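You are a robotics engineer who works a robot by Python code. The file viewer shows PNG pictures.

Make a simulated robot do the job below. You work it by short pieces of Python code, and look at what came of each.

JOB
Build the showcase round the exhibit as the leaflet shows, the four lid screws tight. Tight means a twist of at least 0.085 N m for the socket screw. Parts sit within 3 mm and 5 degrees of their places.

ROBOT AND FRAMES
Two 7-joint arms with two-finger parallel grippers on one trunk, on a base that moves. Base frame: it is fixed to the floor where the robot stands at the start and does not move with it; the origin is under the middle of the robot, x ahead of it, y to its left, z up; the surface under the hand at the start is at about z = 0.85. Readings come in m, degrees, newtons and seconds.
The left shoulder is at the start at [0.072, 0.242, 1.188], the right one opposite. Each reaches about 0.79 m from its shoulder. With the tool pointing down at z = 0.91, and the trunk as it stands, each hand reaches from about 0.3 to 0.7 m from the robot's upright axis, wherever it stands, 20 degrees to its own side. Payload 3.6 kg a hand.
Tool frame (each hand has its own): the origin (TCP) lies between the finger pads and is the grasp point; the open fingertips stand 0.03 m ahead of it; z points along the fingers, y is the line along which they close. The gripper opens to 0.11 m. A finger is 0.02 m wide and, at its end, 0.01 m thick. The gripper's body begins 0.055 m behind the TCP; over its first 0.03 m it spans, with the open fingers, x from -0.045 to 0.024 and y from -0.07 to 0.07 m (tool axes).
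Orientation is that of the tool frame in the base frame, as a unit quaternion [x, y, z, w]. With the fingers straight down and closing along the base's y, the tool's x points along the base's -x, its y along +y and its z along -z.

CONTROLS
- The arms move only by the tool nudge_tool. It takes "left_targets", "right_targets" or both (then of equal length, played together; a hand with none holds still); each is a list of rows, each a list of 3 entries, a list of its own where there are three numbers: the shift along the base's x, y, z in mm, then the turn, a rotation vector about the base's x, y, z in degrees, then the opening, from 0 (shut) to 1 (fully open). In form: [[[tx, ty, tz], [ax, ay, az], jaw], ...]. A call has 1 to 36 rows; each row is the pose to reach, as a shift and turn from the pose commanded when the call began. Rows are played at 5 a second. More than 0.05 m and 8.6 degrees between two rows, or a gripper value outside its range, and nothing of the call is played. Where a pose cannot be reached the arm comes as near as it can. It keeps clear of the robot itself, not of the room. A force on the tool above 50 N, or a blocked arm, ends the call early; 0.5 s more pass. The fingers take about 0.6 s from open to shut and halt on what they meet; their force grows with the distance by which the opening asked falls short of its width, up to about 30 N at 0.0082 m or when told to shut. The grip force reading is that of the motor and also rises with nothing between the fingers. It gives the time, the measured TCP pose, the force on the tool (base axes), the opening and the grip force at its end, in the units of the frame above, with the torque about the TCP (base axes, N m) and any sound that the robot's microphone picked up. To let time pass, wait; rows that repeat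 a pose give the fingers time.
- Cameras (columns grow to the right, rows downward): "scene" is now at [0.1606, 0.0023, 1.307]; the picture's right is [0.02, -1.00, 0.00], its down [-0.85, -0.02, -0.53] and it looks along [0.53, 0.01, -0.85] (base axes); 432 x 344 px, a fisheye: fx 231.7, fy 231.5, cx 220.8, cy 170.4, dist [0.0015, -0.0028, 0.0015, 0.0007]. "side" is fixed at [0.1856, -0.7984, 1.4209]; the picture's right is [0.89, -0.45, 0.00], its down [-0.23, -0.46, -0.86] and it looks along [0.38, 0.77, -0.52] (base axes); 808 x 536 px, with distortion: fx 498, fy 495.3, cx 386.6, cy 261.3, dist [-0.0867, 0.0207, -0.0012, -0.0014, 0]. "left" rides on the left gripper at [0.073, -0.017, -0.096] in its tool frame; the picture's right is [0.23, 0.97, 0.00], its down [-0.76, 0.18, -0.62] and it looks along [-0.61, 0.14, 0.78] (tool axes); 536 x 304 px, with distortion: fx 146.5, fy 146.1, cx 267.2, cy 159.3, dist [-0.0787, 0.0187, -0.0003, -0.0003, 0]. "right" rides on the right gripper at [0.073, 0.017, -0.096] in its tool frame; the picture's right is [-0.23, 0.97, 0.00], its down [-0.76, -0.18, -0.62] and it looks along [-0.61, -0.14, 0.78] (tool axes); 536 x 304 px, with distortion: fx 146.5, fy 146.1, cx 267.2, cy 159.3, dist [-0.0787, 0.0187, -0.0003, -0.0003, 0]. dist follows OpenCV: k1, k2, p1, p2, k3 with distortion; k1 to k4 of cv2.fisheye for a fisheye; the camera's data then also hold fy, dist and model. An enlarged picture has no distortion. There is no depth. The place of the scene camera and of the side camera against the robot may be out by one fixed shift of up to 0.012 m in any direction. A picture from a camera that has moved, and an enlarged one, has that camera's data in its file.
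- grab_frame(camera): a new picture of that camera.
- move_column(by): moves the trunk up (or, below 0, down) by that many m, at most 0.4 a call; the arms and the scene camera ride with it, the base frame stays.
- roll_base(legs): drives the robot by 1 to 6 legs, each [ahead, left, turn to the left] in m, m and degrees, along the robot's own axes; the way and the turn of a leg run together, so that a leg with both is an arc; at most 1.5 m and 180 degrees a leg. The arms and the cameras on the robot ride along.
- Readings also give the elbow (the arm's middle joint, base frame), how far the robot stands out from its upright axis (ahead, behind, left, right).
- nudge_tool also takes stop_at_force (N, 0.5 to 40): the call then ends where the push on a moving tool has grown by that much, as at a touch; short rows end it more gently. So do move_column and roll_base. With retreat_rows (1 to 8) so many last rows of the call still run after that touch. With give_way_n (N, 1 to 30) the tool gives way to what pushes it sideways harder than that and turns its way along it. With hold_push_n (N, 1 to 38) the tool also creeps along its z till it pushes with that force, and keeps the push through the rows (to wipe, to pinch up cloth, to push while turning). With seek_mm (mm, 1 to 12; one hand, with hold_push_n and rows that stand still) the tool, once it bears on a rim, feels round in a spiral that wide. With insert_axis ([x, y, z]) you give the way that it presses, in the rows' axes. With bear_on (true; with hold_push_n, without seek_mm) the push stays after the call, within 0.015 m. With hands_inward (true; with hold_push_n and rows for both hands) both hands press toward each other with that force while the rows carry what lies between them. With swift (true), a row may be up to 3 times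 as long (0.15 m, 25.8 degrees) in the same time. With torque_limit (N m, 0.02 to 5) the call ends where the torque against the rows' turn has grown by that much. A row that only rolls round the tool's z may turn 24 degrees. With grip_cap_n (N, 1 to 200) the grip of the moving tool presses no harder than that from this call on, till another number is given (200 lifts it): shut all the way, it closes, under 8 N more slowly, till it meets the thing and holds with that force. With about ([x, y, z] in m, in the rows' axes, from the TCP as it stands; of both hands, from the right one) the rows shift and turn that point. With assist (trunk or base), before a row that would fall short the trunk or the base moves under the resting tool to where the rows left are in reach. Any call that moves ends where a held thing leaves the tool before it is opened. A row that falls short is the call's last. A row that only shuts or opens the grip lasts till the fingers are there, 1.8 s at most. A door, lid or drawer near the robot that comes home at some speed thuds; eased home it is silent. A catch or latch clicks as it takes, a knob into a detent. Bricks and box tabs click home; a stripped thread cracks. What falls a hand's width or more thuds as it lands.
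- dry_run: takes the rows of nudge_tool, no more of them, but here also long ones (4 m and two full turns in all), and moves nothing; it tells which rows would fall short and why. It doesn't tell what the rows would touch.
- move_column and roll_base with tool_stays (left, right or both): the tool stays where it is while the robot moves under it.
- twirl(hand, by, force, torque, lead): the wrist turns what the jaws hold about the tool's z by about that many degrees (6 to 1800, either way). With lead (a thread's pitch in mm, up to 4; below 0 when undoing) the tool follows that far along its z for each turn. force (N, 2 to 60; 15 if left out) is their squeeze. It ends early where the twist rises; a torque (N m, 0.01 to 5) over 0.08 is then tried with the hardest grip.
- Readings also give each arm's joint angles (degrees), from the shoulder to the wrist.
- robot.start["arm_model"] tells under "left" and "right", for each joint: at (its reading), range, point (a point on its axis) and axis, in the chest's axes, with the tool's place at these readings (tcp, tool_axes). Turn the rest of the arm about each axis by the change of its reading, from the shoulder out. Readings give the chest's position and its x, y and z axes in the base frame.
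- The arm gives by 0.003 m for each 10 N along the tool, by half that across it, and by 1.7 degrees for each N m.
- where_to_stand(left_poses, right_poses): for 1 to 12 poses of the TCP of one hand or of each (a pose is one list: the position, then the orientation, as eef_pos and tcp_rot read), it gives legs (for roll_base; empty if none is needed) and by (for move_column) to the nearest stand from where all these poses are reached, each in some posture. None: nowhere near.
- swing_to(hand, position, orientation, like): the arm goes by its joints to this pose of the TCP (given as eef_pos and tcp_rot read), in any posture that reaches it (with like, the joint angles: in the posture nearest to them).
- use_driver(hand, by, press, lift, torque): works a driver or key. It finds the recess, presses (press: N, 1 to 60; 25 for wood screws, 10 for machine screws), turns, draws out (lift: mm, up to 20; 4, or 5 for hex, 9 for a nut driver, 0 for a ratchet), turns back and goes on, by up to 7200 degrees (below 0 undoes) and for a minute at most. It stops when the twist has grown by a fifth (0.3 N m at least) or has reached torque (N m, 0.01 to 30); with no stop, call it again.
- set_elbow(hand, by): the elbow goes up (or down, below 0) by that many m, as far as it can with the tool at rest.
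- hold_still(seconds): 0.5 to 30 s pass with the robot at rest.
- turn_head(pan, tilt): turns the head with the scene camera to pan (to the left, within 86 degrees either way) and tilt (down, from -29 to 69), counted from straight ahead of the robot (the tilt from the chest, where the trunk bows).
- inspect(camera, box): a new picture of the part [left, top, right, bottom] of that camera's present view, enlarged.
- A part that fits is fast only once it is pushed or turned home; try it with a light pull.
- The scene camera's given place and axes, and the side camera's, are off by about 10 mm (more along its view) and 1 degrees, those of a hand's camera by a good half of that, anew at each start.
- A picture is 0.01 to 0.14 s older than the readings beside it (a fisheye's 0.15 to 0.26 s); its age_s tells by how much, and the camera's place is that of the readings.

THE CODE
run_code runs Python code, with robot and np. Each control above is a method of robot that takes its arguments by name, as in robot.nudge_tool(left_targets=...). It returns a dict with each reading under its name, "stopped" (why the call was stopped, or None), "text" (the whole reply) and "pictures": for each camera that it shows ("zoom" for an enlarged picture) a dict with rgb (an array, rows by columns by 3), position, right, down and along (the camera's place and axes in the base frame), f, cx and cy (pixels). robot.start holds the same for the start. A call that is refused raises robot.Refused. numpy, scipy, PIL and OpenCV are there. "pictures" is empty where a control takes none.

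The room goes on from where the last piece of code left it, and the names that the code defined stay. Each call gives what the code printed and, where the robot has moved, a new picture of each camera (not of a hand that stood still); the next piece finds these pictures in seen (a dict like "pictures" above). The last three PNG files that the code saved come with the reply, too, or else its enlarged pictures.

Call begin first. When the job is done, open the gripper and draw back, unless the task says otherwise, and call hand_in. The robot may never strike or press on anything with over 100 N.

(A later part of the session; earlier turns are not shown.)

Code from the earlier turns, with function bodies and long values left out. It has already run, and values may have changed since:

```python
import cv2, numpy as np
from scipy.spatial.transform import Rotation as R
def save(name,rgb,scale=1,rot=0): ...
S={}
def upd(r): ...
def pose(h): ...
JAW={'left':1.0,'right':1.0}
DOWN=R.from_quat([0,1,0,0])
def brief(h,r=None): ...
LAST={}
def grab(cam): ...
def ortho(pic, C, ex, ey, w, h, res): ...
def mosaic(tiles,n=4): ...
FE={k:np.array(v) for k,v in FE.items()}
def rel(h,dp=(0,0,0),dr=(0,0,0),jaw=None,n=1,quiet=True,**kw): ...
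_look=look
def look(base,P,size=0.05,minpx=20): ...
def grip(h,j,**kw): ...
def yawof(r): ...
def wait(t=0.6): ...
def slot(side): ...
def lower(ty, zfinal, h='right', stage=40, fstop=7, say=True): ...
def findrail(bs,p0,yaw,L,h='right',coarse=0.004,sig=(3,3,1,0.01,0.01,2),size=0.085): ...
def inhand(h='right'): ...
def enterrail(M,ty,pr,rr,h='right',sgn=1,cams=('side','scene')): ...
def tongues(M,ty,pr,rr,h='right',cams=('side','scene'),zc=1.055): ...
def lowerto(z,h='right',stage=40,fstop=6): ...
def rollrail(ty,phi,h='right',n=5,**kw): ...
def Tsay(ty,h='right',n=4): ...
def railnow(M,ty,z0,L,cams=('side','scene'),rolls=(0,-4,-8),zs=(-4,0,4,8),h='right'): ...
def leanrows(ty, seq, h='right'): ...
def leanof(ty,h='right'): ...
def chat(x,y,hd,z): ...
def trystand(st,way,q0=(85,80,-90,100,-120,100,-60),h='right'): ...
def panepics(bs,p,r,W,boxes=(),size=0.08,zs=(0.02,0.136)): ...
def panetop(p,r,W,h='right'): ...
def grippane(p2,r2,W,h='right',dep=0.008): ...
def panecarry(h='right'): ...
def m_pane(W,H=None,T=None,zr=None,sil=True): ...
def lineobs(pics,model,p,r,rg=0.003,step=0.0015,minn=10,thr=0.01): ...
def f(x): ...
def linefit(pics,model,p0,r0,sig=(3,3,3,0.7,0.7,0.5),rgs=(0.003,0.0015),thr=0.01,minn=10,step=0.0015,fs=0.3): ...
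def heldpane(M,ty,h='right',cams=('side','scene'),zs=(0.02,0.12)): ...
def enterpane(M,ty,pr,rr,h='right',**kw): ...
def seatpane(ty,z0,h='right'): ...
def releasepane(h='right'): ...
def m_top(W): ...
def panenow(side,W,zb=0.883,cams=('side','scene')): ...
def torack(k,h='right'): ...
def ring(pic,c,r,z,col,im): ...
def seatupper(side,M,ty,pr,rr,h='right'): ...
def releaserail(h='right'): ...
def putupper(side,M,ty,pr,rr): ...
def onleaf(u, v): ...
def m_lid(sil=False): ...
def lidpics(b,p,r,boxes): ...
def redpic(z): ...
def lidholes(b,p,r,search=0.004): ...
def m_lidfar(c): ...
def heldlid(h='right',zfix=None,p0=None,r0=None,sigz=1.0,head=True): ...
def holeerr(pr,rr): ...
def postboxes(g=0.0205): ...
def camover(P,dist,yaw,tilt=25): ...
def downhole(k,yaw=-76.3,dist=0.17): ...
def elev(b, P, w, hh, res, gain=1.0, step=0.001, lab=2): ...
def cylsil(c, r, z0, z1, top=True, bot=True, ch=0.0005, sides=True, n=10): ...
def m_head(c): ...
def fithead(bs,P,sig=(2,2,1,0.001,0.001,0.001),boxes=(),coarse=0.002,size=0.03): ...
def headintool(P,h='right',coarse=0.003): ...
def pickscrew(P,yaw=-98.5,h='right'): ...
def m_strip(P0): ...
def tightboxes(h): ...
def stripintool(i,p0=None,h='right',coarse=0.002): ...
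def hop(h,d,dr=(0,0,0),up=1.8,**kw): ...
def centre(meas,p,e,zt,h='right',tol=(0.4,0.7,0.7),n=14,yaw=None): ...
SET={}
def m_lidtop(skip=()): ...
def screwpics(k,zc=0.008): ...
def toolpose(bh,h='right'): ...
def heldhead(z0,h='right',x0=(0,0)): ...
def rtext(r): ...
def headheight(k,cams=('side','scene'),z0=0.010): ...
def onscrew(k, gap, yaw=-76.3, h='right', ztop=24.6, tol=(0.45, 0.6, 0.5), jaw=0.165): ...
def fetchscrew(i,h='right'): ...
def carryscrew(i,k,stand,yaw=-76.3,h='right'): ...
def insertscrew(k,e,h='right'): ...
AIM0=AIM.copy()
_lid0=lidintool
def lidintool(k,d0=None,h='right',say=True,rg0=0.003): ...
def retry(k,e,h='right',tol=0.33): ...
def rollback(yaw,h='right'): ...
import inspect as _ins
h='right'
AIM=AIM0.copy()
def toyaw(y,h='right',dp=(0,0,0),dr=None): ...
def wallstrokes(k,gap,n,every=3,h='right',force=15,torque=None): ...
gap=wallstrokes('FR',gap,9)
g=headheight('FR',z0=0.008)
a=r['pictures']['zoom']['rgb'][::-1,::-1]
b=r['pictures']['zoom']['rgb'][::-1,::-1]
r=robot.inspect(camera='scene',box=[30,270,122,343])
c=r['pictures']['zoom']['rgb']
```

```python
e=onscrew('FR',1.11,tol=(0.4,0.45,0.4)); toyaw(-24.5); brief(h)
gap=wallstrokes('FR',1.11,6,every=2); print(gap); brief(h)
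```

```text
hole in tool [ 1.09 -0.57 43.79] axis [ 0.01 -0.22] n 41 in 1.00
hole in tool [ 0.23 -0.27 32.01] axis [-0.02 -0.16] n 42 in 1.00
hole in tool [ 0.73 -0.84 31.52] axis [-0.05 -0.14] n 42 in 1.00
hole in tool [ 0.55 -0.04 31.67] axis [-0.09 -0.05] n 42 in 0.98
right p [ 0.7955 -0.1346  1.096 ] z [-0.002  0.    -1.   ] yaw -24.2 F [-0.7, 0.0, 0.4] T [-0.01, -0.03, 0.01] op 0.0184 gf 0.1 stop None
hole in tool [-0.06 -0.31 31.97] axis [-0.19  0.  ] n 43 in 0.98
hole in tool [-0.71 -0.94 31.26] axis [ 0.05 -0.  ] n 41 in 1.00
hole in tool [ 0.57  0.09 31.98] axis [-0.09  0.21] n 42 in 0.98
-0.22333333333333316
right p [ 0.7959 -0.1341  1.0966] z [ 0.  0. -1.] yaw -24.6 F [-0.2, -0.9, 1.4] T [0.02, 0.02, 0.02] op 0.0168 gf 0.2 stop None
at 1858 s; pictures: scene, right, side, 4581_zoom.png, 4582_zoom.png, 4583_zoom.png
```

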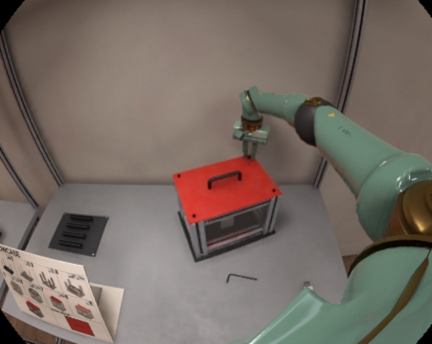

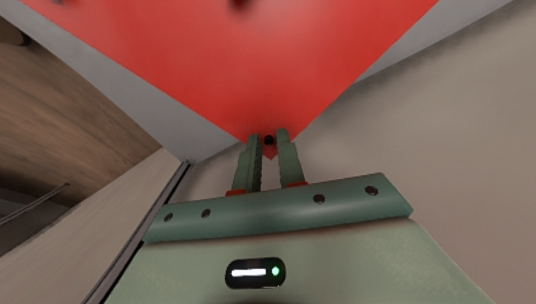

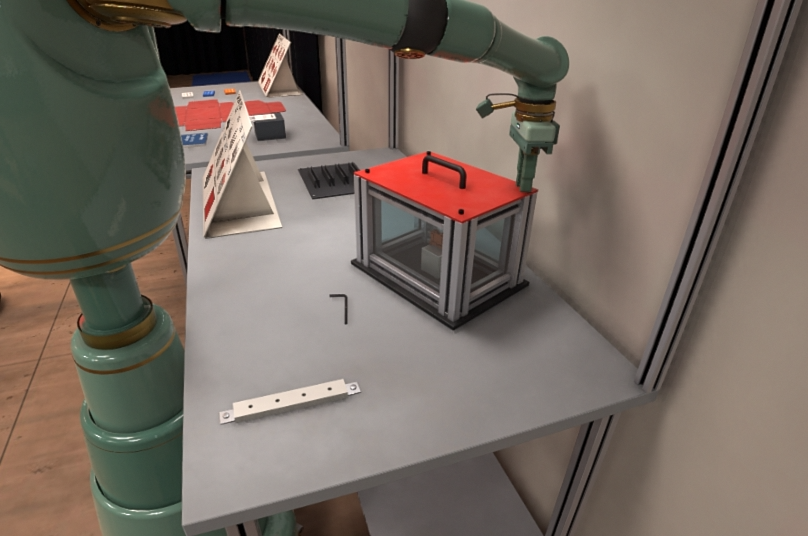

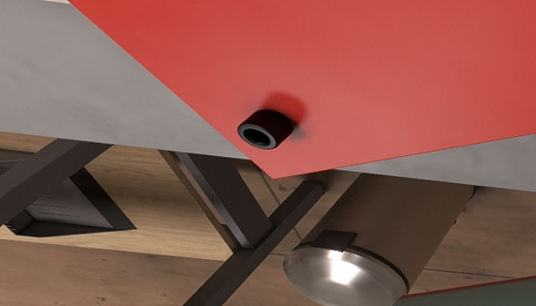

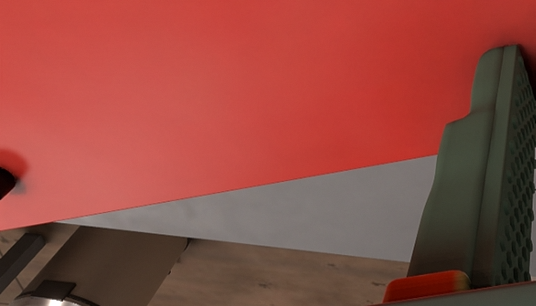

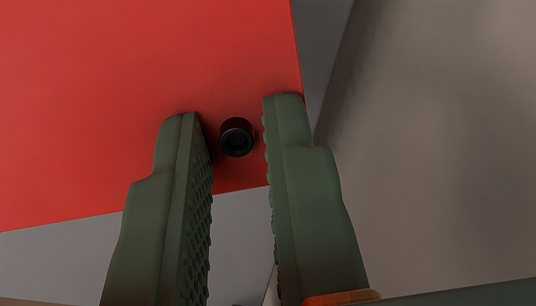

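```python
toyaw(-76.3,dp=(0,0,24)); g=headheight('FR',z0=0.007); save('z',mosaic(LAST['hp'],2))
for i in range(5):
    r=upd(robot.hold_still(seconds=1.5)); print({k_:v for k_,v in r.items() if k_.startswith('right') and ('force' in k_ or 'torque' in k_)})
print(r['text'])
```

```text
FR head top 6.13 above the lid, gap 0.13 [ 0.18 -0.14] [1.0]
{'right_wrist_force': [-0.2, 0.0, -1.3], 'right_mean force': [-0.11, -0.09, -0.03], 'right_torque': [-0.05, -0.02, -0.01], 'right_grasp_force': 0.0}
{'right_wrist_force': [-0.3, -0.4, 0.6], 'right_mean force': [0.13, -0.24, -0.08], 'right_torque': [-0.04, 0.02, 0.01], 'right_grasp_force': 0.2}
{'right_wrist_force': [-0.8, -0.9, -0.3], 'right_mean force': [-0.06, 0.01, -0.07], 'right_torque': [-0.04, -0.01, 0.01], 'right_grasp_force': 0.0}
{'right_wrist_force': [-0.1, 0.4, 0.1], 'right_mean force': [-0.09, -0.08, -0.12], 'right_torque': [0.0, 0.01, 0.0], 'right_grasp_force': 0.1}
{'right_wrist_force': [0.5, 0.2, 0.2], 'right_mean force': [0.3, 0.13, -0.02], 'right_torque': [0.0, -0.04, 0.0], 'right_grasp_force': 0.0}
clock: 1867.9
left_eef_pos: [0.2575, 0.5813, 1.4012]
left_tcp_rot: [0.242, 0.97, -0.001, 0.002]
left_wrist_force: [-0.5, 0.1, 0.3]
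left_mean force: [0.09, -0.13, -0.16]
left_torque: [-0.02, 0.0, -0.01]
left_opening: 0.1101
left_grasp_force: 0.1
left_joint angles: [118.4, 57.0, -99.3, 89.6, 152.3, -130.4, 20.4]
left_elbow: [-0.0224, 0.5575, 1.5118]
right_eef_pos: [0.7963, -0.135, 1.1208]
right_tcp_rot: [0.618, 0.786, -0.003, -0.002]
right_wrist_force: [0.5, 0.2, 0.2]
right_mean force: [0.3, 0.13, -0.02]
right_torque: [0.0, -0.04, 0.0]
right_opening: 0.0168
right_grasp_force: 0.0
right_joint angles: [81.1, 45.5, -101.1, 33.2, -104.6, 88.9, -111.0]
right_elbow: [0.5265, -0.1982, 1.381]
trunk travel left (down, up): [-0.542, 0.221]
robot x, y, heading: [0.063, 0.0375, 31.9]
stands out: [0.589, 0.32, 0.556, 0.595]
chest position: [0.0717, 0.0432, 1.429]
chest axes: [[0.8473, 0.5308, -0.0169], [-0.5309, 0.8474, 0.0], [0.0143, 0.0089, 0.9999]]
head pan, tilt: [-40.1, 42.0]
at 1868 s; pictures: scene, right, side, z.png
```

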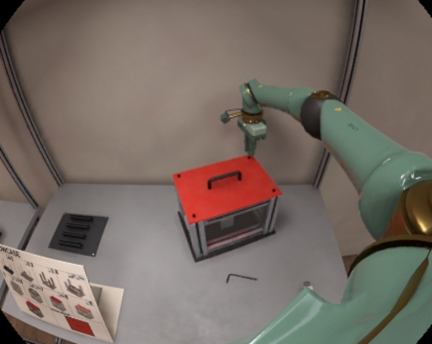

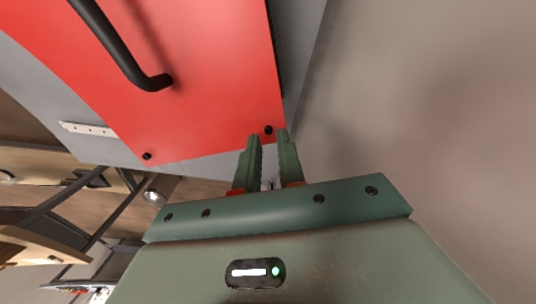

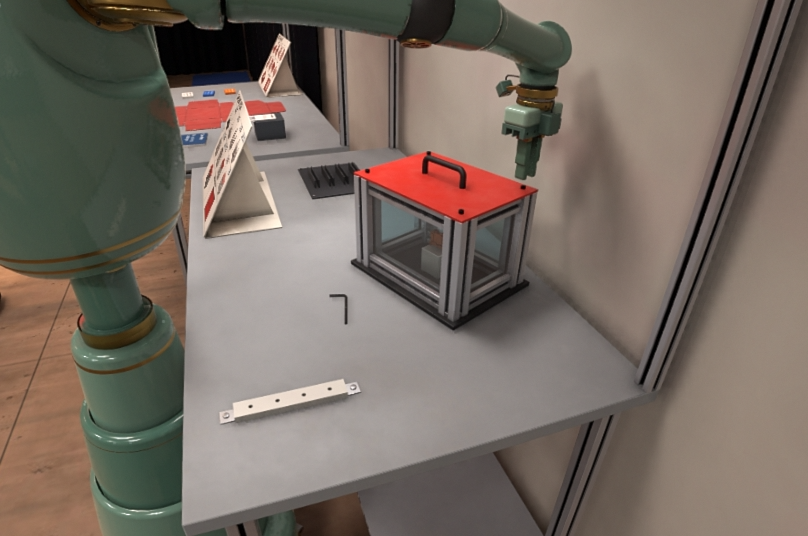

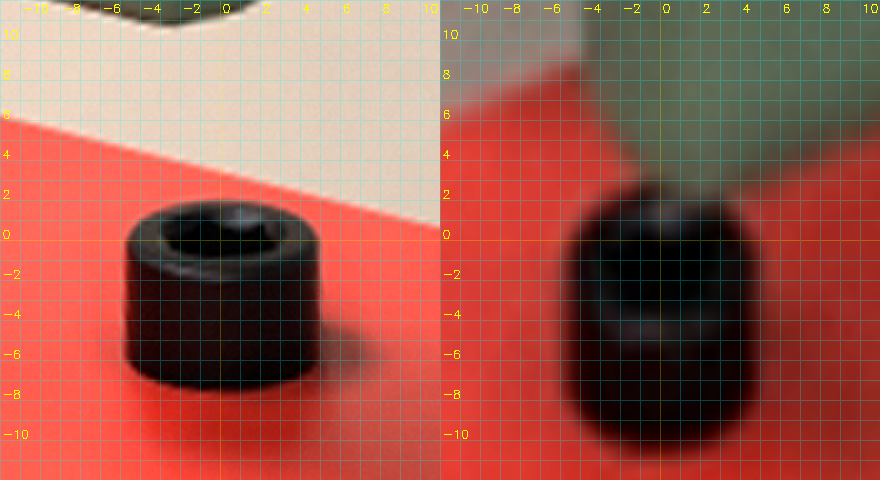

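```python
def tmean(n=16,h='right'):
    T=[];F=[]
    for i in range(n):
        r=upd(robot.hold_still(seconds=0.5)); T.append(r[h+'_torque']); F.append(r[h+'_mean force'])
    T=np.array(T); return T.mean(0),T.std(0)/np.sqrt(n),np.mean(F,0)
def tsay(tag,n=16):
    T,s,F=tmean(n); print(tag,'T',np.round(T,3),'+-%.3f'%s[2],'F',np.round(F,2),'op',S['right_opening'],'gf',S['right_grasp_force'],'yaw %.1f'%yawof(pose('right')[1]*DOWN.inv())); return T
e=onscrew('FR',0.0,tol=(0.4,0.45,0.35)); toyaw(-45); T0=tsay('open')
grip(h,0); tsay('shut')
for i in range(3):
    rel(h,(0,0,0),(0,0,-6),n=2,torque_limit=0.2); print(S['stopped']); tsay('turn %d'%(6*i+6),12)
```

```text
hole in tool [ 0.14  0.39 42.06] axis [-0.09 -0.19] n 42 in 1.00
hole in tool [ 0.47 -0.48 31.32] axis [-0.1  -0.28] n 43 in 0.98
hole in tool [ 0.75 -0.5  31.28] axis [-0.05 -0.27] n 42 in 0.95
hole in tool [ 0.34 -0.55 31.27] axis [-0.06 -0.25] n 43 in 1.00
hole in tool [ 0.58 -0.45 31.26] axis [-0.09 -0.27] n 43 in 0.98
hole in tool [ 0.78 -0.47 31.22] axis [-0.13 -0.2 ] n 44 in 0.98
hole in tool [ 0.68 -0.51 31.28] axis [-0.1  -0.19] n 42 in 0.98
hole in tool [ 0.68 -0.5  31.28] axis [-0.09 -0.18] n 42 in 0.98
hole in tool [ 0.71 -0.36 31.27] axis [-0.05 -0.25] n 42 in 0.98
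open T [-0.019  0.008 -0.027] +-0.004 F [-2.4   0.12  8.26] op 0.0177 gf 0.0 yaw -45.0
right p [ 0.7946 -0.1344  1.0956] z [ 0.002  0.01  -1.   ] yaw -45.0 F [1.7, 0.5, 9.7] T [-0.01, -0.03, -0.01] op 0.0083 gf 30.5 stop None
shut T [-0.039 -0.023 -0.026] +-0.004 F [ 1.87  1.3  10.15] op 0.0083 gf 30.0 yaw -45.0
stopped in row 2 (right hand): the torque grew by the amount asked; the commanded pose is now the measured one
turn 6 T [ 0.065 -0.003 -0.004] +-0.008 F [-0.2   2.4   1.22] op 0.0085 gf 30.2 yaw -48.8
None
turn 12 T [-0.024  0.046 -0.006] +-0.010 F [-0.62 -0.95  1.22] op 0.0084 gf 30.0 yaw -54.3
None
turn 18 T [-0.022  0.041  0.016] +-0.007 F [-1.69 -0.99  1.08] op 0.0084 gf 29.7 yaw -60.3
at 1918 s; pictures: scene, right, side, 4674_zoom.png, 4675_zoom.png, 4676_zoom.png
```

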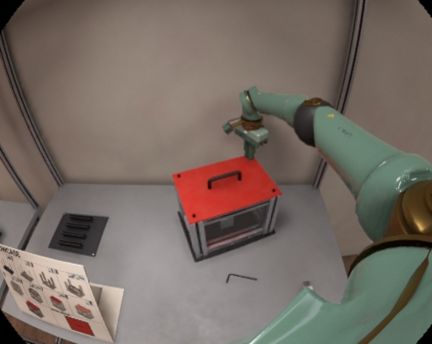

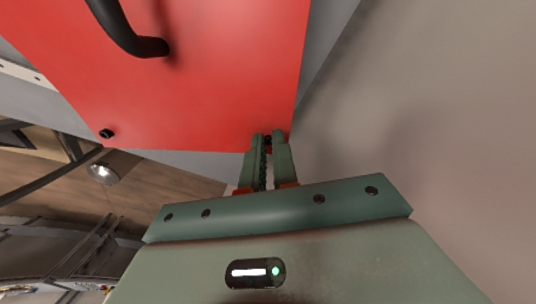

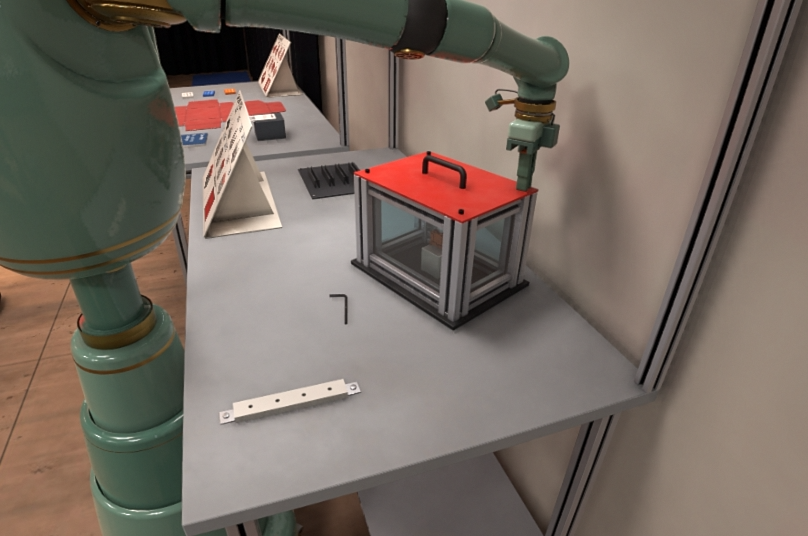

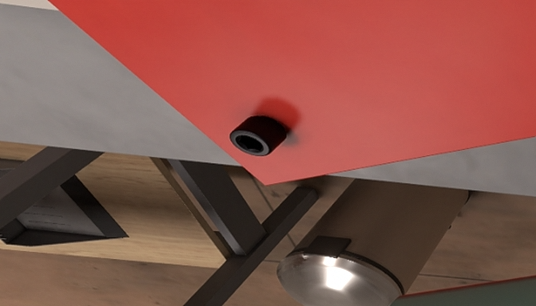

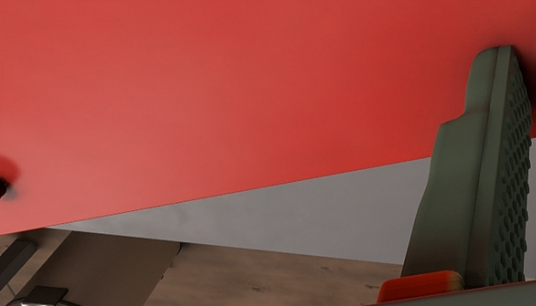

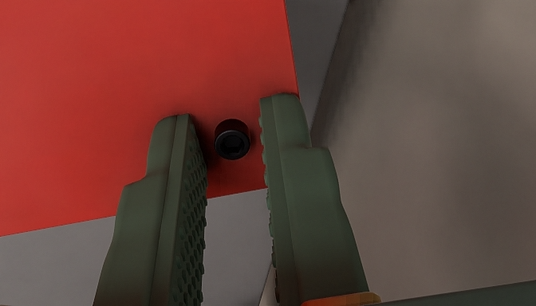

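```python
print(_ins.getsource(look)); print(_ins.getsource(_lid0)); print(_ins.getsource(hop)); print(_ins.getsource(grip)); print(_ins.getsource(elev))
grip(h,0.16); toyaw(-76.3,dp=(0,0,1.2)); d0,e=lidintool('FR',np.zeros(3)); tsay('open',6)
```

```text
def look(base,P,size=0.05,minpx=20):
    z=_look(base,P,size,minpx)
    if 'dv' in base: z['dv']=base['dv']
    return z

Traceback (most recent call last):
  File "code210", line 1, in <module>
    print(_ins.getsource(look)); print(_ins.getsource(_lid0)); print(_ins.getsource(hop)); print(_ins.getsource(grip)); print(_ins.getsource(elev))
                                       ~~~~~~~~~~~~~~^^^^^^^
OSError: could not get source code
at 1918 s; pictures: none, as the robot has not moved
```

```python
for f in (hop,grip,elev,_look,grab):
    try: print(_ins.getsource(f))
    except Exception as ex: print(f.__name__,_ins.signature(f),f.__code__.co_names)
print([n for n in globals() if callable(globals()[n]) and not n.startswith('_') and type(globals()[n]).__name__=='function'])
grip(h,0.16); toyaw(-76.3,dp=(0,0,1.2)); d0,e=lidintool('FR',np.zeros(3)); tsay('open',6)
```

```text
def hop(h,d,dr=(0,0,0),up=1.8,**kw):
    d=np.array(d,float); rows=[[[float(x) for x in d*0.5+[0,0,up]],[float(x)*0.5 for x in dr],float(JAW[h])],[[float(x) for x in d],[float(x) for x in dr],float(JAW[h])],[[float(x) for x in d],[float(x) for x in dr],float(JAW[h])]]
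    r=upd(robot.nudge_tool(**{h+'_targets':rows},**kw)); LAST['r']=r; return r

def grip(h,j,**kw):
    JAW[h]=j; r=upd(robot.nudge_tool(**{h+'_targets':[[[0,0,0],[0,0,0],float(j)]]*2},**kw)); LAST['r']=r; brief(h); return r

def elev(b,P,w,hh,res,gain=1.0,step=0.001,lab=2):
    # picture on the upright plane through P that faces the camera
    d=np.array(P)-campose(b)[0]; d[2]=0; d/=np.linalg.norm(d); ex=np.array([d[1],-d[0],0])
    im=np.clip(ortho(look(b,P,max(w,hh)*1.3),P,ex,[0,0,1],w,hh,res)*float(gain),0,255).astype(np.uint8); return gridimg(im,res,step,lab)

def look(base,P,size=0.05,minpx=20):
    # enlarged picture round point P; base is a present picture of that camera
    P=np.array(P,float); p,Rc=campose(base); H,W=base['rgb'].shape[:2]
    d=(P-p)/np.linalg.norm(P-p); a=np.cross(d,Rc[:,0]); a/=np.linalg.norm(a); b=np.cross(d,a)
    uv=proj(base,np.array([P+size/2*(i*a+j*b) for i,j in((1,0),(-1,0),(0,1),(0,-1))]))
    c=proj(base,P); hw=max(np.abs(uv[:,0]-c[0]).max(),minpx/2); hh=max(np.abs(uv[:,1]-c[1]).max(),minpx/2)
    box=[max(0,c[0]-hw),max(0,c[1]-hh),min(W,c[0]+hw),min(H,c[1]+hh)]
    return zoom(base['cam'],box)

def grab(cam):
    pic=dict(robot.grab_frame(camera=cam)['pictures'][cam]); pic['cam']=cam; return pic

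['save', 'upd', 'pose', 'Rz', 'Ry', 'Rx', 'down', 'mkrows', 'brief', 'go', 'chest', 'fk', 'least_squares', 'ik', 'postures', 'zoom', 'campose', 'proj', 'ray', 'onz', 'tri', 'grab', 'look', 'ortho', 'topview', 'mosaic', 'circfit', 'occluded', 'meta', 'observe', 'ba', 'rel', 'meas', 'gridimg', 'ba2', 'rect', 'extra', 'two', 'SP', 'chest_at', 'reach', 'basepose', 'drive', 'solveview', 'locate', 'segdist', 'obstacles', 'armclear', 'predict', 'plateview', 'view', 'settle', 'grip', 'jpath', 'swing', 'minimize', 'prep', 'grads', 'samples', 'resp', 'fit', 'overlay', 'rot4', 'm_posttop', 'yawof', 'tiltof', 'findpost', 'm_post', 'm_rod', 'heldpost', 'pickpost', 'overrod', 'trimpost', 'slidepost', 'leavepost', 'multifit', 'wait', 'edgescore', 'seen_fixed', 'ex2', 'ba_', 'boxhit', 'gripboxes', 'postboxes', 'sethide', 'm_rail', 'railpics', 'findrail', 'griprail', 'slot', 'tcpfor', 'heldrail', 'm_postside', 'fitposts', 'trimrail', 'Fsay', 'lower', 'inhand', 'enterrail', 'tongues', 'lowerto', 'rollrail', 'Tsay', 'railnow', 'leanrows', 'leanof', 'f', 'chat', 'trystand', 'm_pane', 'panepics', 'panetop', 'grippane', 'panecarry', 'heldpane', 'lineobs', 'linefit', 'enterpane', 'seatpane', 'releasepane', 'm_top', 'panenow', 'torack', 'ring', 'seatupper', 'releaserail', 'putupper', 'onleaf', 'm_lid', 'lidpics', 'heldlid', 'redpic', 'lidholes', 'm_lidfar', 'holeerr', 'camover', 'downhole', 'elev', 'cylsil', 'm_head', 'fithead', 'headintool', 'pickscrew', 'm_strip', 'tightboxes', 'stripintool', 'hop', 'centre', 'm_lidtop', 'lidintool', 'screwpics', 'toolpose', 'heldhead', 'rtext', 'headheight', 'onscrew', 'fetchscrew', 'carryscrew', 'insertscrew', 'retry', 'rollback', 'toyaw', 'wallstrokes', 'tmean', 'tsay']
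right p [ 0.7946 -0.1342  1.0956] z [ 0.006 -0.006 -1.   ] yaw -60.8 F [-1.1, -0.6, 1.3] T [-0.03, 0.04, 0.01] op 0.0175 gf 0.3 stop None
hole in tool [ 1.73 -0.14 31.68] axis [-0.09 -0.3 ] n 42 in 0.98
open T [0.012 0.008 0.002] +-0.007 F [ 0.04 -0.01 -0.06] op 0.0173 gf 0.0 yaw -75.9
at 1924 s; pictures: scene, right, side, 4757_zoom.png, 4758_zoom.png, 4759_zoom.png
```

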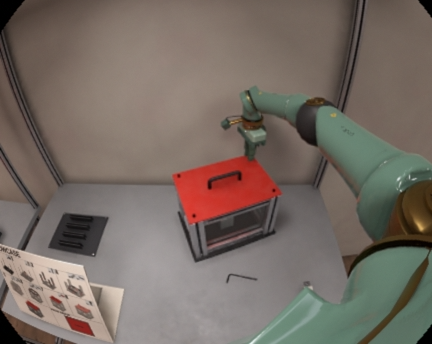

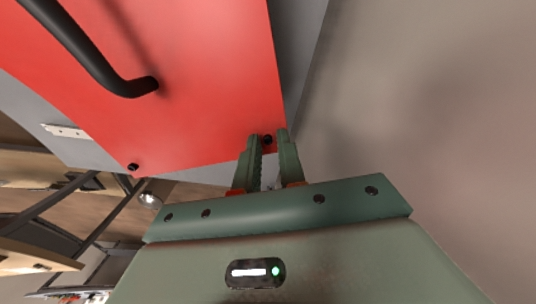

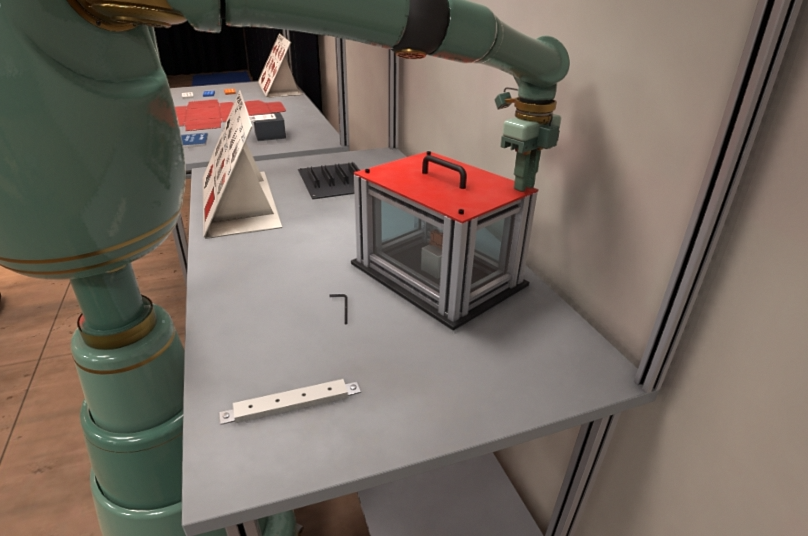

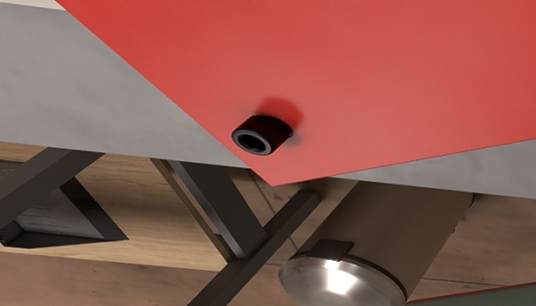

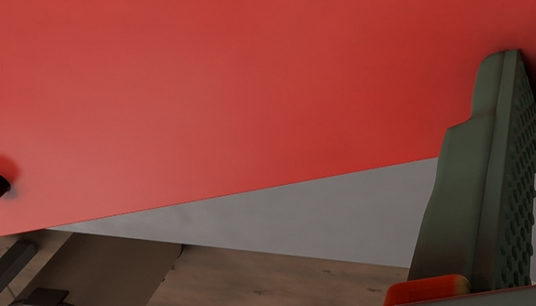

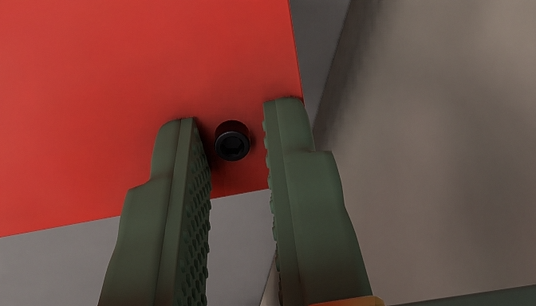

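```python
def socketpic(k,d0,n=3,top=0.0061):
    bh=LAST['bh']; P=FE['h'+k]+d0+[0,0,top]; ims=[]
    for i in range(n):
        z=look(bh,P,0.016,minpx=10); ims.append(ortho(z,P,[1,0,0],[0,1,0],0.014,0.014,0.00003).astype(np.float32))
    a=np.mean(ims,0); return a
def showsock(a):
    g=a.mean(2); g=cv2.GaussianBlur(g,(0,0),2); g=np.clip(g/45.0,0,1)**0.7*255
    return np.repeat(g.astype(np.uint8)[:,:,None],3,2)
a=socketpic('FR',d0); save('z',mosaic([showsock(a),np.clip(a*3,0,255).astype(np.uint8)],2)); print(a.shape)
```

```text
(467, 467, 3)
at 1924 s; pictures: z.png
```

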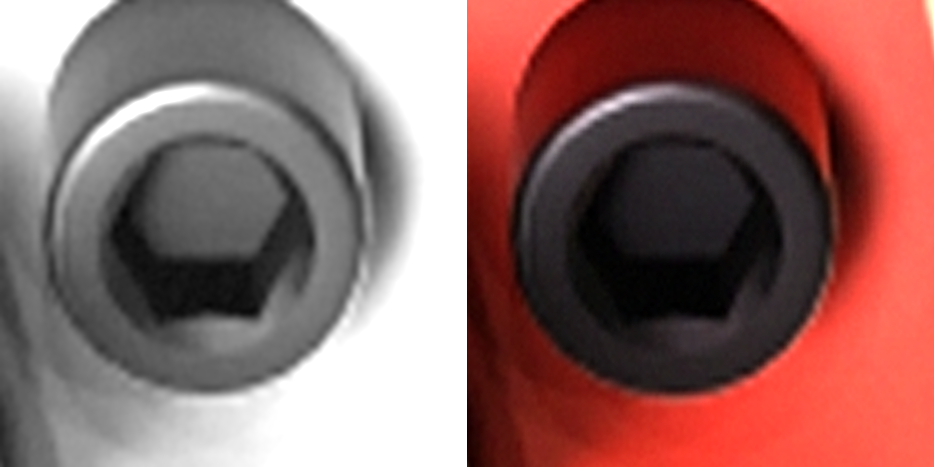

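```python
def hexang(a):
    g=cv2.GaussianBlur(a.mean(2).astype(np.float32),(0,0),3.5)
    # head centre: from the red round it
    gx=cv2.Sobel(g,cv2.CV_32F,1,0); gy=-cv2.Sobel(g,cv2.CV_32F,0,1)
    m=((a[:,:,0]-a[:,:,2])<3).astype(np.uint8); m=cv2.morphologyEx(m,cv2.MORPH_OPEN,np.ones((9,9),np.uint8)); m=cv2.morphologyEx(m,cv2.MORPH_CLOSE,np.ones((25,25),np.uint8))
    dt=cv2.distanceTransform(m,cv2.DIST_L2,5); cy,cx=np.unravel_index(dt.argmax(),dt.shape)
    Y,X=np.mgrid[:g.shape[0],:g.shape[1]]; w=(np.hypot(X-cx,Y-cy)<78)
    c=((gx**2+gy**2)*np.exp(6j*np.arctan2(gy,gx)))[w]; s=c.sum()
    return (np.degrees(np.angle(s))/6)%60,abs(s)/np.abs(c).sum(),(cx,cy)
print(hexang(a)); SOCK=[a]
def recentre(k,ez=31.9,tol=(0.4,0.45,0.3),h='right',n=6):
    d0,e=lidintool(k,np.zeros(3),say=False)
    for i in range(n):
        er=e-np.r_[AIM,ez]
        if (np.abs(er)<tol).all(): break
        q=pose(h)[1]; dr=q.apply([-LAST['tilt'][1],LAST['tilt'][0],0])*(np.linalg.norm(LAST['tilt'])>0.35); ab=q.apply([0,0,28])
        hop(h,q.apply(er)*0.65-(R.from_rotvec(dr,degrees=True).apply(ab)-ab),dr,up=1.2); d0,e=lidintool(k,np.zeros(3),say=False)
    print('e',np.round(e,2)); return d0,e
d0,e=recentre('FR'); toyaw(-40); grip(h,0); tsay('shut',5)
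for lim in (0.06,0.09,0.12):
    y0=yawof(pose(h)[1]*DOWN.inv()); r=rel(h,(0,0,0),(0,0,-16),n=8,torque_limit=lim); y1=yawof(pose(h)[1]*DOWN.inv())
    print(lim,'turned %.1f'%(y0-y1),r['stopped'],r['right_torque'],r['right_wrist_force'],rtext(r))
grip(h,0.16); toyaw(-76.3); d0,e=lidintool('FR',np.zeros(3)); a=socketpic('FR',d0); SOCK.append(a); print(hexang(a)); save('z',mosaic([showsock(x) for x in SOCK],3))
```

```text
(np.float32(29.354616), np.float32(0.5202176), (np.int64(204), np.int64(238)))
e [ 1.14 -0.09 32.02]
right p [ 0.7973 -0.1359  1.0974] z [ 0.001  0.004 -1.   ] yaw -40.1 F [-2.0, -0.7, -0.4] T [-0.02, 0.03, -0.03] op 0.0089 gf 30.1 stop None
shut T [-0.012  0.034 -0.016] +-0.008 F [-1.49 -0.75 -0.08] op 0.0085 gf 30.1 yaw -40.1
0.06 turned 15.8 stopped in row 8 (right hand): the torque grew by the amount asked; the commanded pose is now the measured one [0.02, 0.02, -0.01] [-2.5, -0.9, 1.1] ['stopped in row 8 (right hand): the torque grew by the amount asked; the commanded pose is now the measured one']
0.09 turned 15.7 None [0.02, 0.03, 0.1] [-1.7, -0.5, 0.2] []
0.12 turned 15.9 None [0.03, 0.04, 0.12] [-2.1, -0.7, -0.2] []
right p [ 0.7951 -0.136   1.0978] z [-0.003 -0.006 -1.   ] yaw -87.6 F [0.9, 0.1, 0.8] T [-0.02, 0.0, 0.0] op 0.0177 gf 0.0 stop None
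hole in tool [ 0.77  1.24 32.73] axis [0.14 0.03] n 42 in 1.00
(np.float32(16.847178), np.float32(0.64855856), (np.int64(203), np.int64(236)))
at 1945 s; pictures: scene, side, z.png
```

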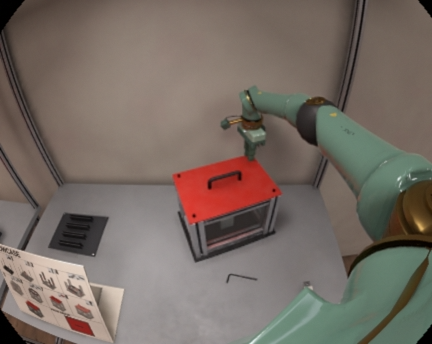

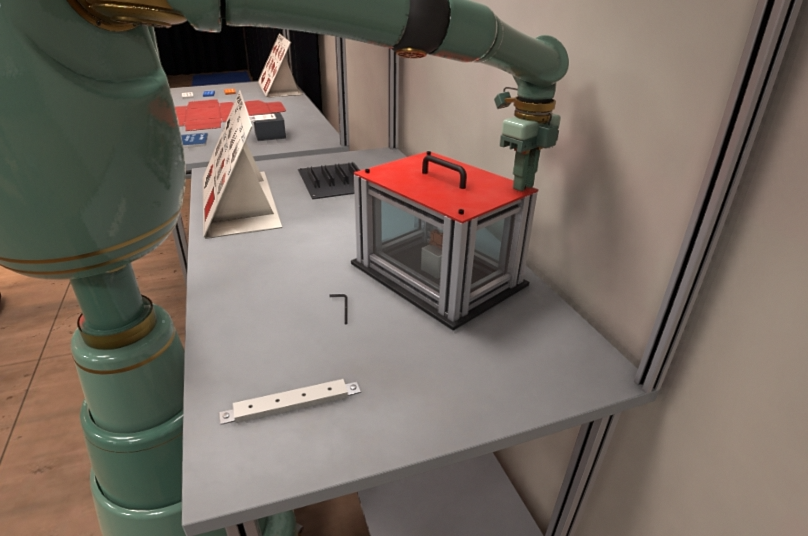

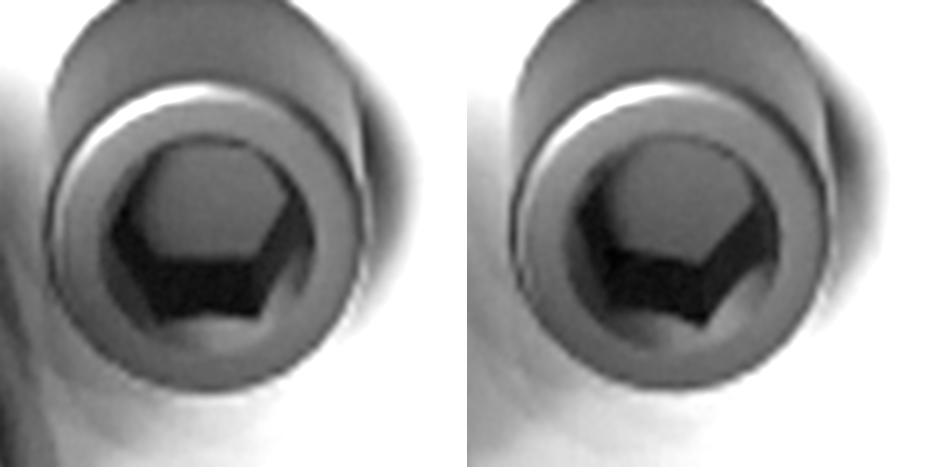

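```python
d0,e=recentre('FR'); toyaw(-30); tsay('open',10); grip(h,0)
for i in range(3):
    r=rel(h,(0,0,0),(0,0,-20),n=6); print(r['right_torque'],rtext(r)); tsay('turn',12)
grip(h,0.16); toyaw(-76.3); d0,e=lidintool('FR',np.zeros(3)); a=socketpic('FR',d0); SOCK.append(a); print(hexang(a)); save('z',mosaic([showsock(x) for x in SOCK],3))
```

```text
e [ 1.14 -0.22 31.76]
open T [ 0.002 -0.013 -0.009] +-0.006 F [-0.   -0.05  0.01] op 0.0177 gf 0.1 yaw -29.9
right p [ 0.7955 -0.1349  1.0981] z [ 0.002 -0.001 -1.   ] yaw -29.9 F [0.9, 0.3, 1.4] T [-0.09, -0.05, 0.07] op 0.0088 gf 30.0 stop None
[0.0, 0.01, -0.03] []
turn T [ 0.001  0.036 -0.004] +-0.004 F [-1.68 -0.44 -0.08] op 0.0086 gf 30.1 yaw -49.9
[-0.08, 0.06, 0.05] []
turn T [-0.084  0.053  0.006] +-0.007 F [-2.05 -2.44  0.04] op 0.0084 gf 29.8 yaw -69.8
[-0.04, 0.08, 0.14] []
turn T [-0.018  0.1    0.034] +-0.007 F [-3.57 -0.82 -0.09] op 0.0089 gf 29.3 yaw -90.3
right p [ 0.7978 -0.1344  1.0966] z [-0.001 -0.007 -1.   ] yaw -90.1 F [0.2, 0.2, 0.2] T [-0.04, 0.02, 0.02] op 0.0178 gf 0.0 stop None
hole in tool [ 1.09  0.3  32.04] axis [0.43 0.05] n 42 in 1.00
(np.float32(14.797866), np.float32(0.55172235), (np.int64(204), np.int64(232)))
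at 1979 s; pictures: scene, side, z.png
```

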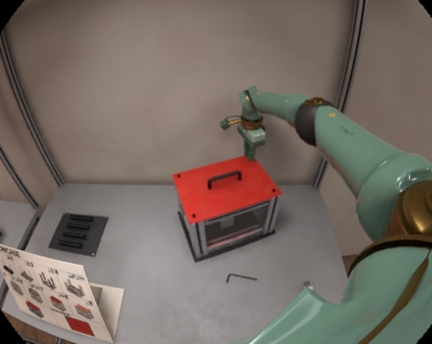

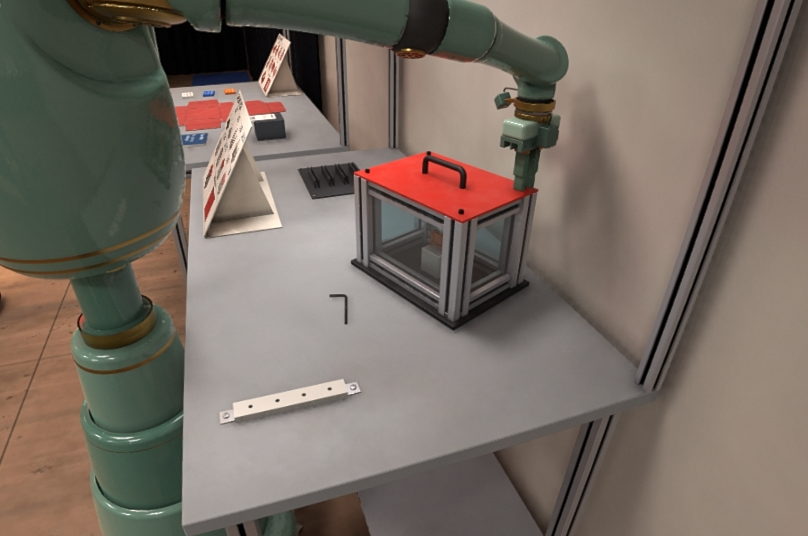

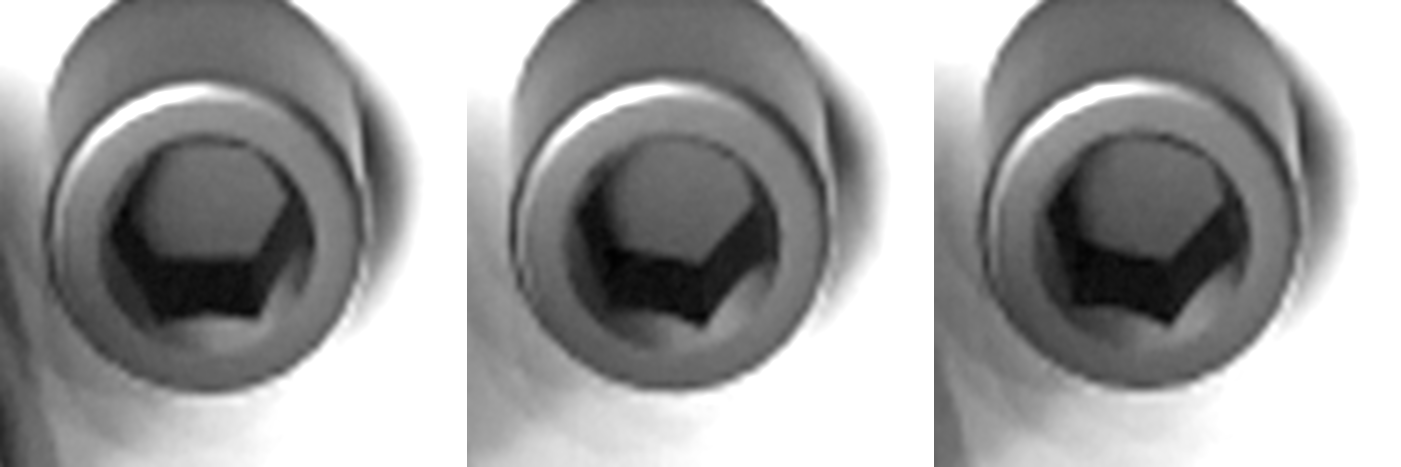

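```python
def teststroke(k,n=7,st=5,y0=-45,ez=31.9,rows=1):
    d0,e=recentre(k,ez); a0=socketpic(k,d0); toyaw(y0); grip(h,0); L=[]
    for i in range(n):
        r=rel(h,(0,0,0),(0,0,-st),n=rows); L.append((r['right_torque'][2],r['right_opening']*1000,r['right_wrist_force'][2]))
    print('Tz',[x[0] for x in L]); print('op',[round(x[1],1) for x in L]); print('Fz',[x[2] for x in L]); tsay('end',6)
    grip(h,0.16); toyaw(-76.3); d0,e=lidintool(k,np.zeros(3),say=False); a=socketpic(k,d0); SOCK.append(a)
    print('hex %.1f -> %.1f, turned %.1f'%(hexang(a0)[0],hexang(a)[0],(hexang(a0)[0]-hexang(a)[0]+10)%60-10)); save('z',mosaic([showsock(x) for x in (a0,a)],2))
teststroke('FR')
toyaw(-76.3,dp=(0,0,24)); g=headheight('FR',z0=0.007)
```

```text
e [ 0.82  0.06 31.91]
right p [ 0.7971 -0.135   1.098 ] z [ 0.003  0.001 -1.   ] yaw -44.7 F [-0.6, -1.2, 1.0] T [0.02, 0.01, 0.01] op 0.0089 gf 29.9 stop None
Tz [0.03, 0.03, 0.05, -0.02, 0.03, 0.05, 0.06]
op [8.8, 8.8, 8.8, 8.3, 8.2, 8.3, 8.3]
Fz [0.8, 1.2, 1.9, 2.1, 0.7, 1.4, 2.7]
end T [-0.018  0.055  0.02 ] +-0.008 F [-1.44 -0.68  1.07] op 0.0083 gf 30.4 yaw -79.8
right p [ 0.7971 -0.1341  1.0962] z [-0.001  0.008 -1.   ] yaw -79.8 F [0.9, -0.2, -0.5] T [0.0, 0.01, 0.01] op 0.0173 gf 0.3 stop None
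hex 14.4 -> 15.6, turned -1.2
FR head top 6.06 above the lid, gap 0.06 [ 0.19 -0.14] [1.0]
at 1995 s; pictures: scene, right, side, z.png
```

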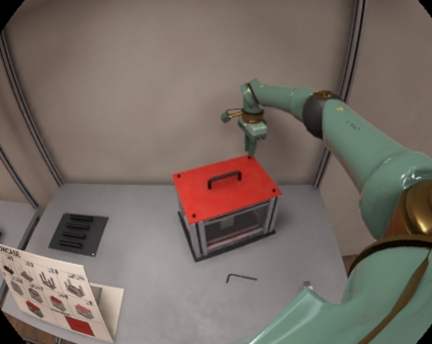

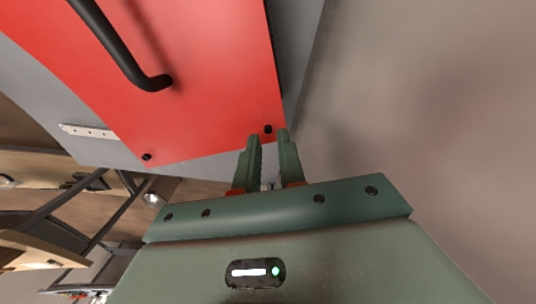

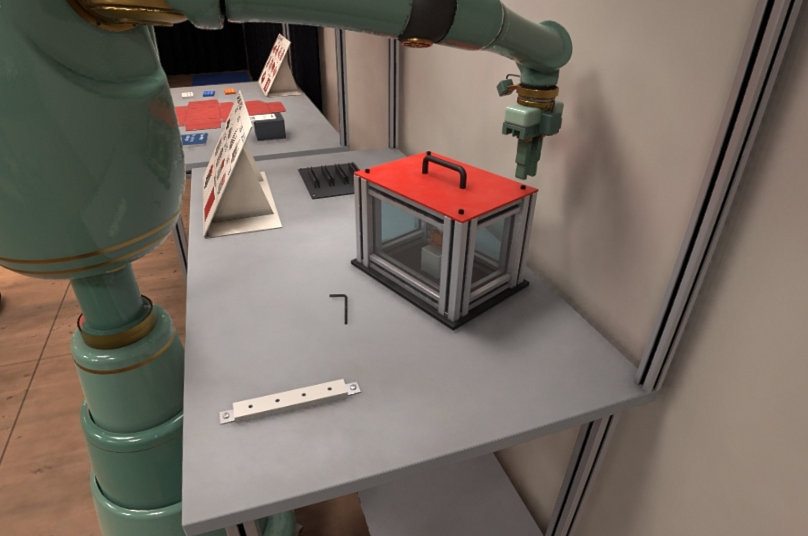

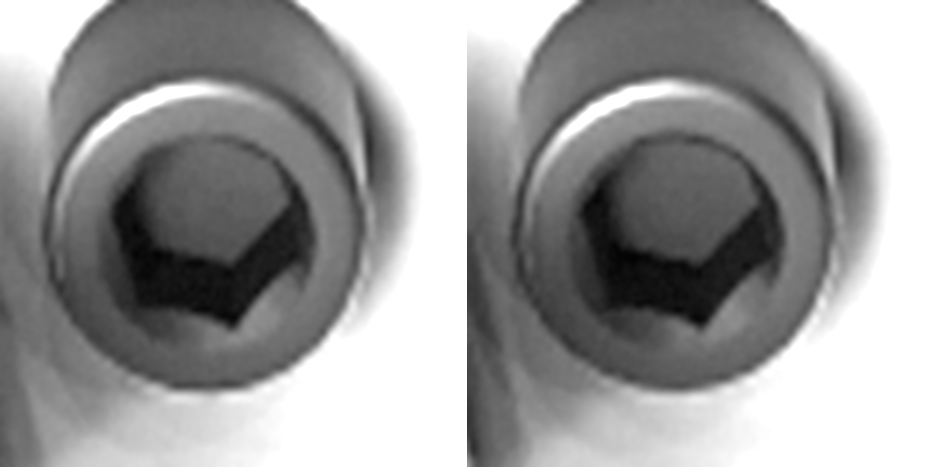

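```python
def onscrew2(k,gap=0.0,yaw=-76.3): return onscrew(k,gap,yaw,ztop=26.0,tol=(0.5,0.55,0.4))
def peaktest(k,lims,ang=64,rows=8,y0=-32,ez=31.9):
    d0,e=recentre(k,ez); a0=socketpic(k,d0)
    for lim in lims:
        toyaw(y0); JAW[h]=0; upd(robot.nudge_tool(right_targets=[[[0,0,0],[0,0,0],0.0]]*2)); wait(0.5)
        ya=yawof(pose(h)[1]*DOWN.inv()); r=rel(h,(0,0,0),(0,0,-ang),n=rows,torque_limit=lim); yb=yawof(pose(h)[1]*DOWN.inv())
        JAW[h]=0.16; upd(robot.nudge_tool(right_targets=[[[0,0,0],[0,0,0],0.16]]*2))
        toyaw(-76.3); d0,e=recentre(k,ez,tol=(0.6,0.6,0.35)); a=socketpic(k,d0)
        print('limit',lim,'hand turned %.1f'%(ya-yb),'STOP' if r['stopped'] else 'no stop',r['right_torque'],r['right_wrist_force'],'hex %.1f -> %.1f'%(hexang(a0)[0],hexang(a)[0]),[t for t in rtext(r) if not t.startswith('stopped')]); a0=a
    return a
e=onscrew2('FR'); a=peaktest('FR',(0.09,0.11,0.13,0.16))
```

```text
hole in tool [-0.05 -0.19 44.75] axis [ 0.13 -0.  ] n 42 in 0.98
hole in tool [ 0.66 -0.03 32.82] axis [ 0.1  -0.03] n 43 in 0.98
hole in tool [ 0.6  -0.48 31.96] axis [ 0.19 -0.06] n 44 in 0.98
e [ 0.65 -0.52 31.98]
e [ 0.98 -0.17 31.77]
limit 0.09 hand turned 63.9 no stop [-0.07, 0.1, 0.12] [-5.3, -0.5, -0.5] hex 15.3 -> 12.9 []
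e [ 0.94 -0.65 32.1 ]
limit 0.11 hand turned 64.2 no stop [0.04, 0.07, 0.09] [-1.4, -0.7, -1.1] hex 12.9 -> 11.0 []
e [ 0.8   0.23 31.95]
limit 0.13 hand turned 63.8 no stop [-0.05, 0.07, 0.11] [-4.6, -0.6, 0.0] hex 11.0 -> 10.6 []
e [ 1.27 -0.11 32.11]
limit 0.16 hand turned 63.9 no stop [-0.01, 0.02, 0.14] [-0.3, -1.1, 1.3] hex 10.6 -> 9.7 []
at 2035 s; pictures: scene, right, side, 5096_zoom.png, 5097_zoom.png, 5098_zoom.png
```

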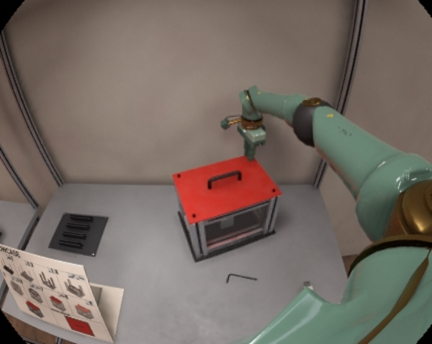

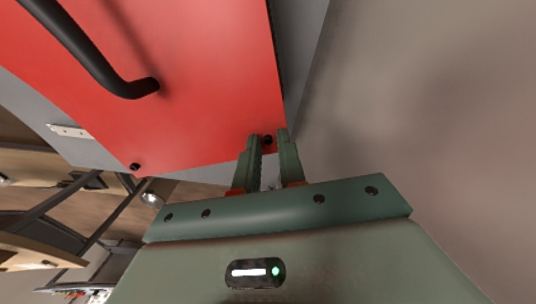

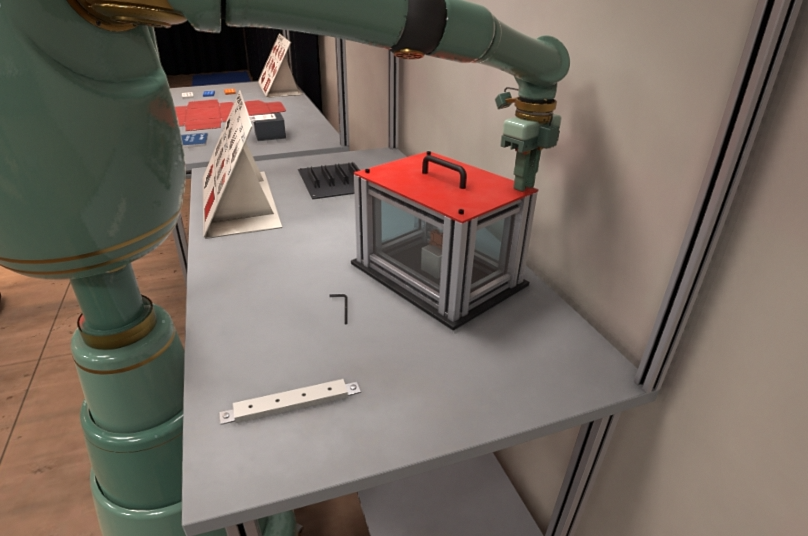

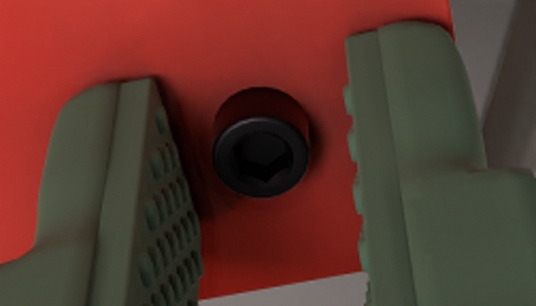

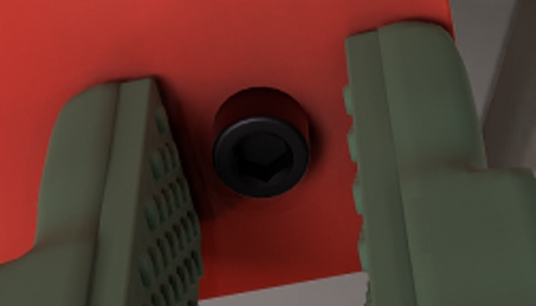

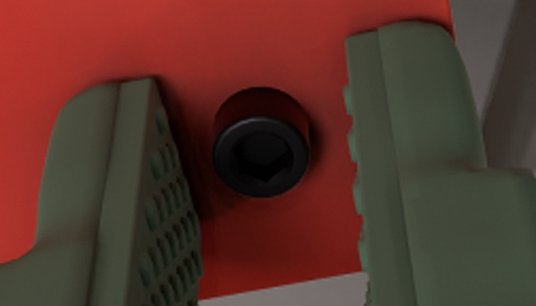

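```python
k='FR'; d0,e=recentre(k); a0=socketpic(k,d0)
for shut in (0,1):
    L=[]
    for j in range(2):
        toyaw(-28); 
        if shut: JAW[h]=0; upd(robot.nudge_tool(right_targets=[[[0,0,0],[0,0,0],0.0]]*2))
        for i in range(4):
            r=rel(h,(0,0,0),(0,0,-17),n=2); L.append(r['right_torque'][2])
        JAW[h]=0.16; upd(robot.nudge_tool(right_targets=[[[0,0,0],[0,0,0],0.16]]*2))
    print('shut' if shut else 'open',L,np.mean(L))
toyaw(-76.3); d0,e=recentre(k); a=socketpic(k,d0); print('hex %.1f -> %.1f'%(hexang(a0)[0],hexang(a)[0]))
toyaw(-30); r=upd(robot.twirl(hand='right',by=45,lead=1.0,force=30,torque=0.1)); print(rtext(r),r['stopped']); brief(h); JAW[h]=S[h+'_opening']/0.11
```

```text
e [ 0.56 -0.02 31.84]
open [-0.03, -0.02, -0.03, -0.01, -0.01, -0.04, -0.02, 0.03] -0.01625
shut [0.09, 0.01, 0.07, 0.09, 0.02, 0.03, 0.1, 0.1] 0.06375
e [ 0.63 -0.01 31.64]
hex 11.2 -> 9.9
['fingers rolled: 2.0', 'strokes: 2', 'stopped: the twist at the wrist rose to the torque asked for'] the twist at the wrist rose to the torque asked for
right p [ 0.7962 -0.1332  1.0985] z [-0.006 -0.006 -1.   ] yaw -39.0 F [-0.9, -0.8, 0.2] T [-0.01, 0.01, 0.03] op 0.0156 gf 0.1 stop the twist at the wrist rose to the torque asked for
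at 2074 s; pictures: scene, right, side, 5152_zoom.png, 5153_zoom.png, 5154_zoom.png
```

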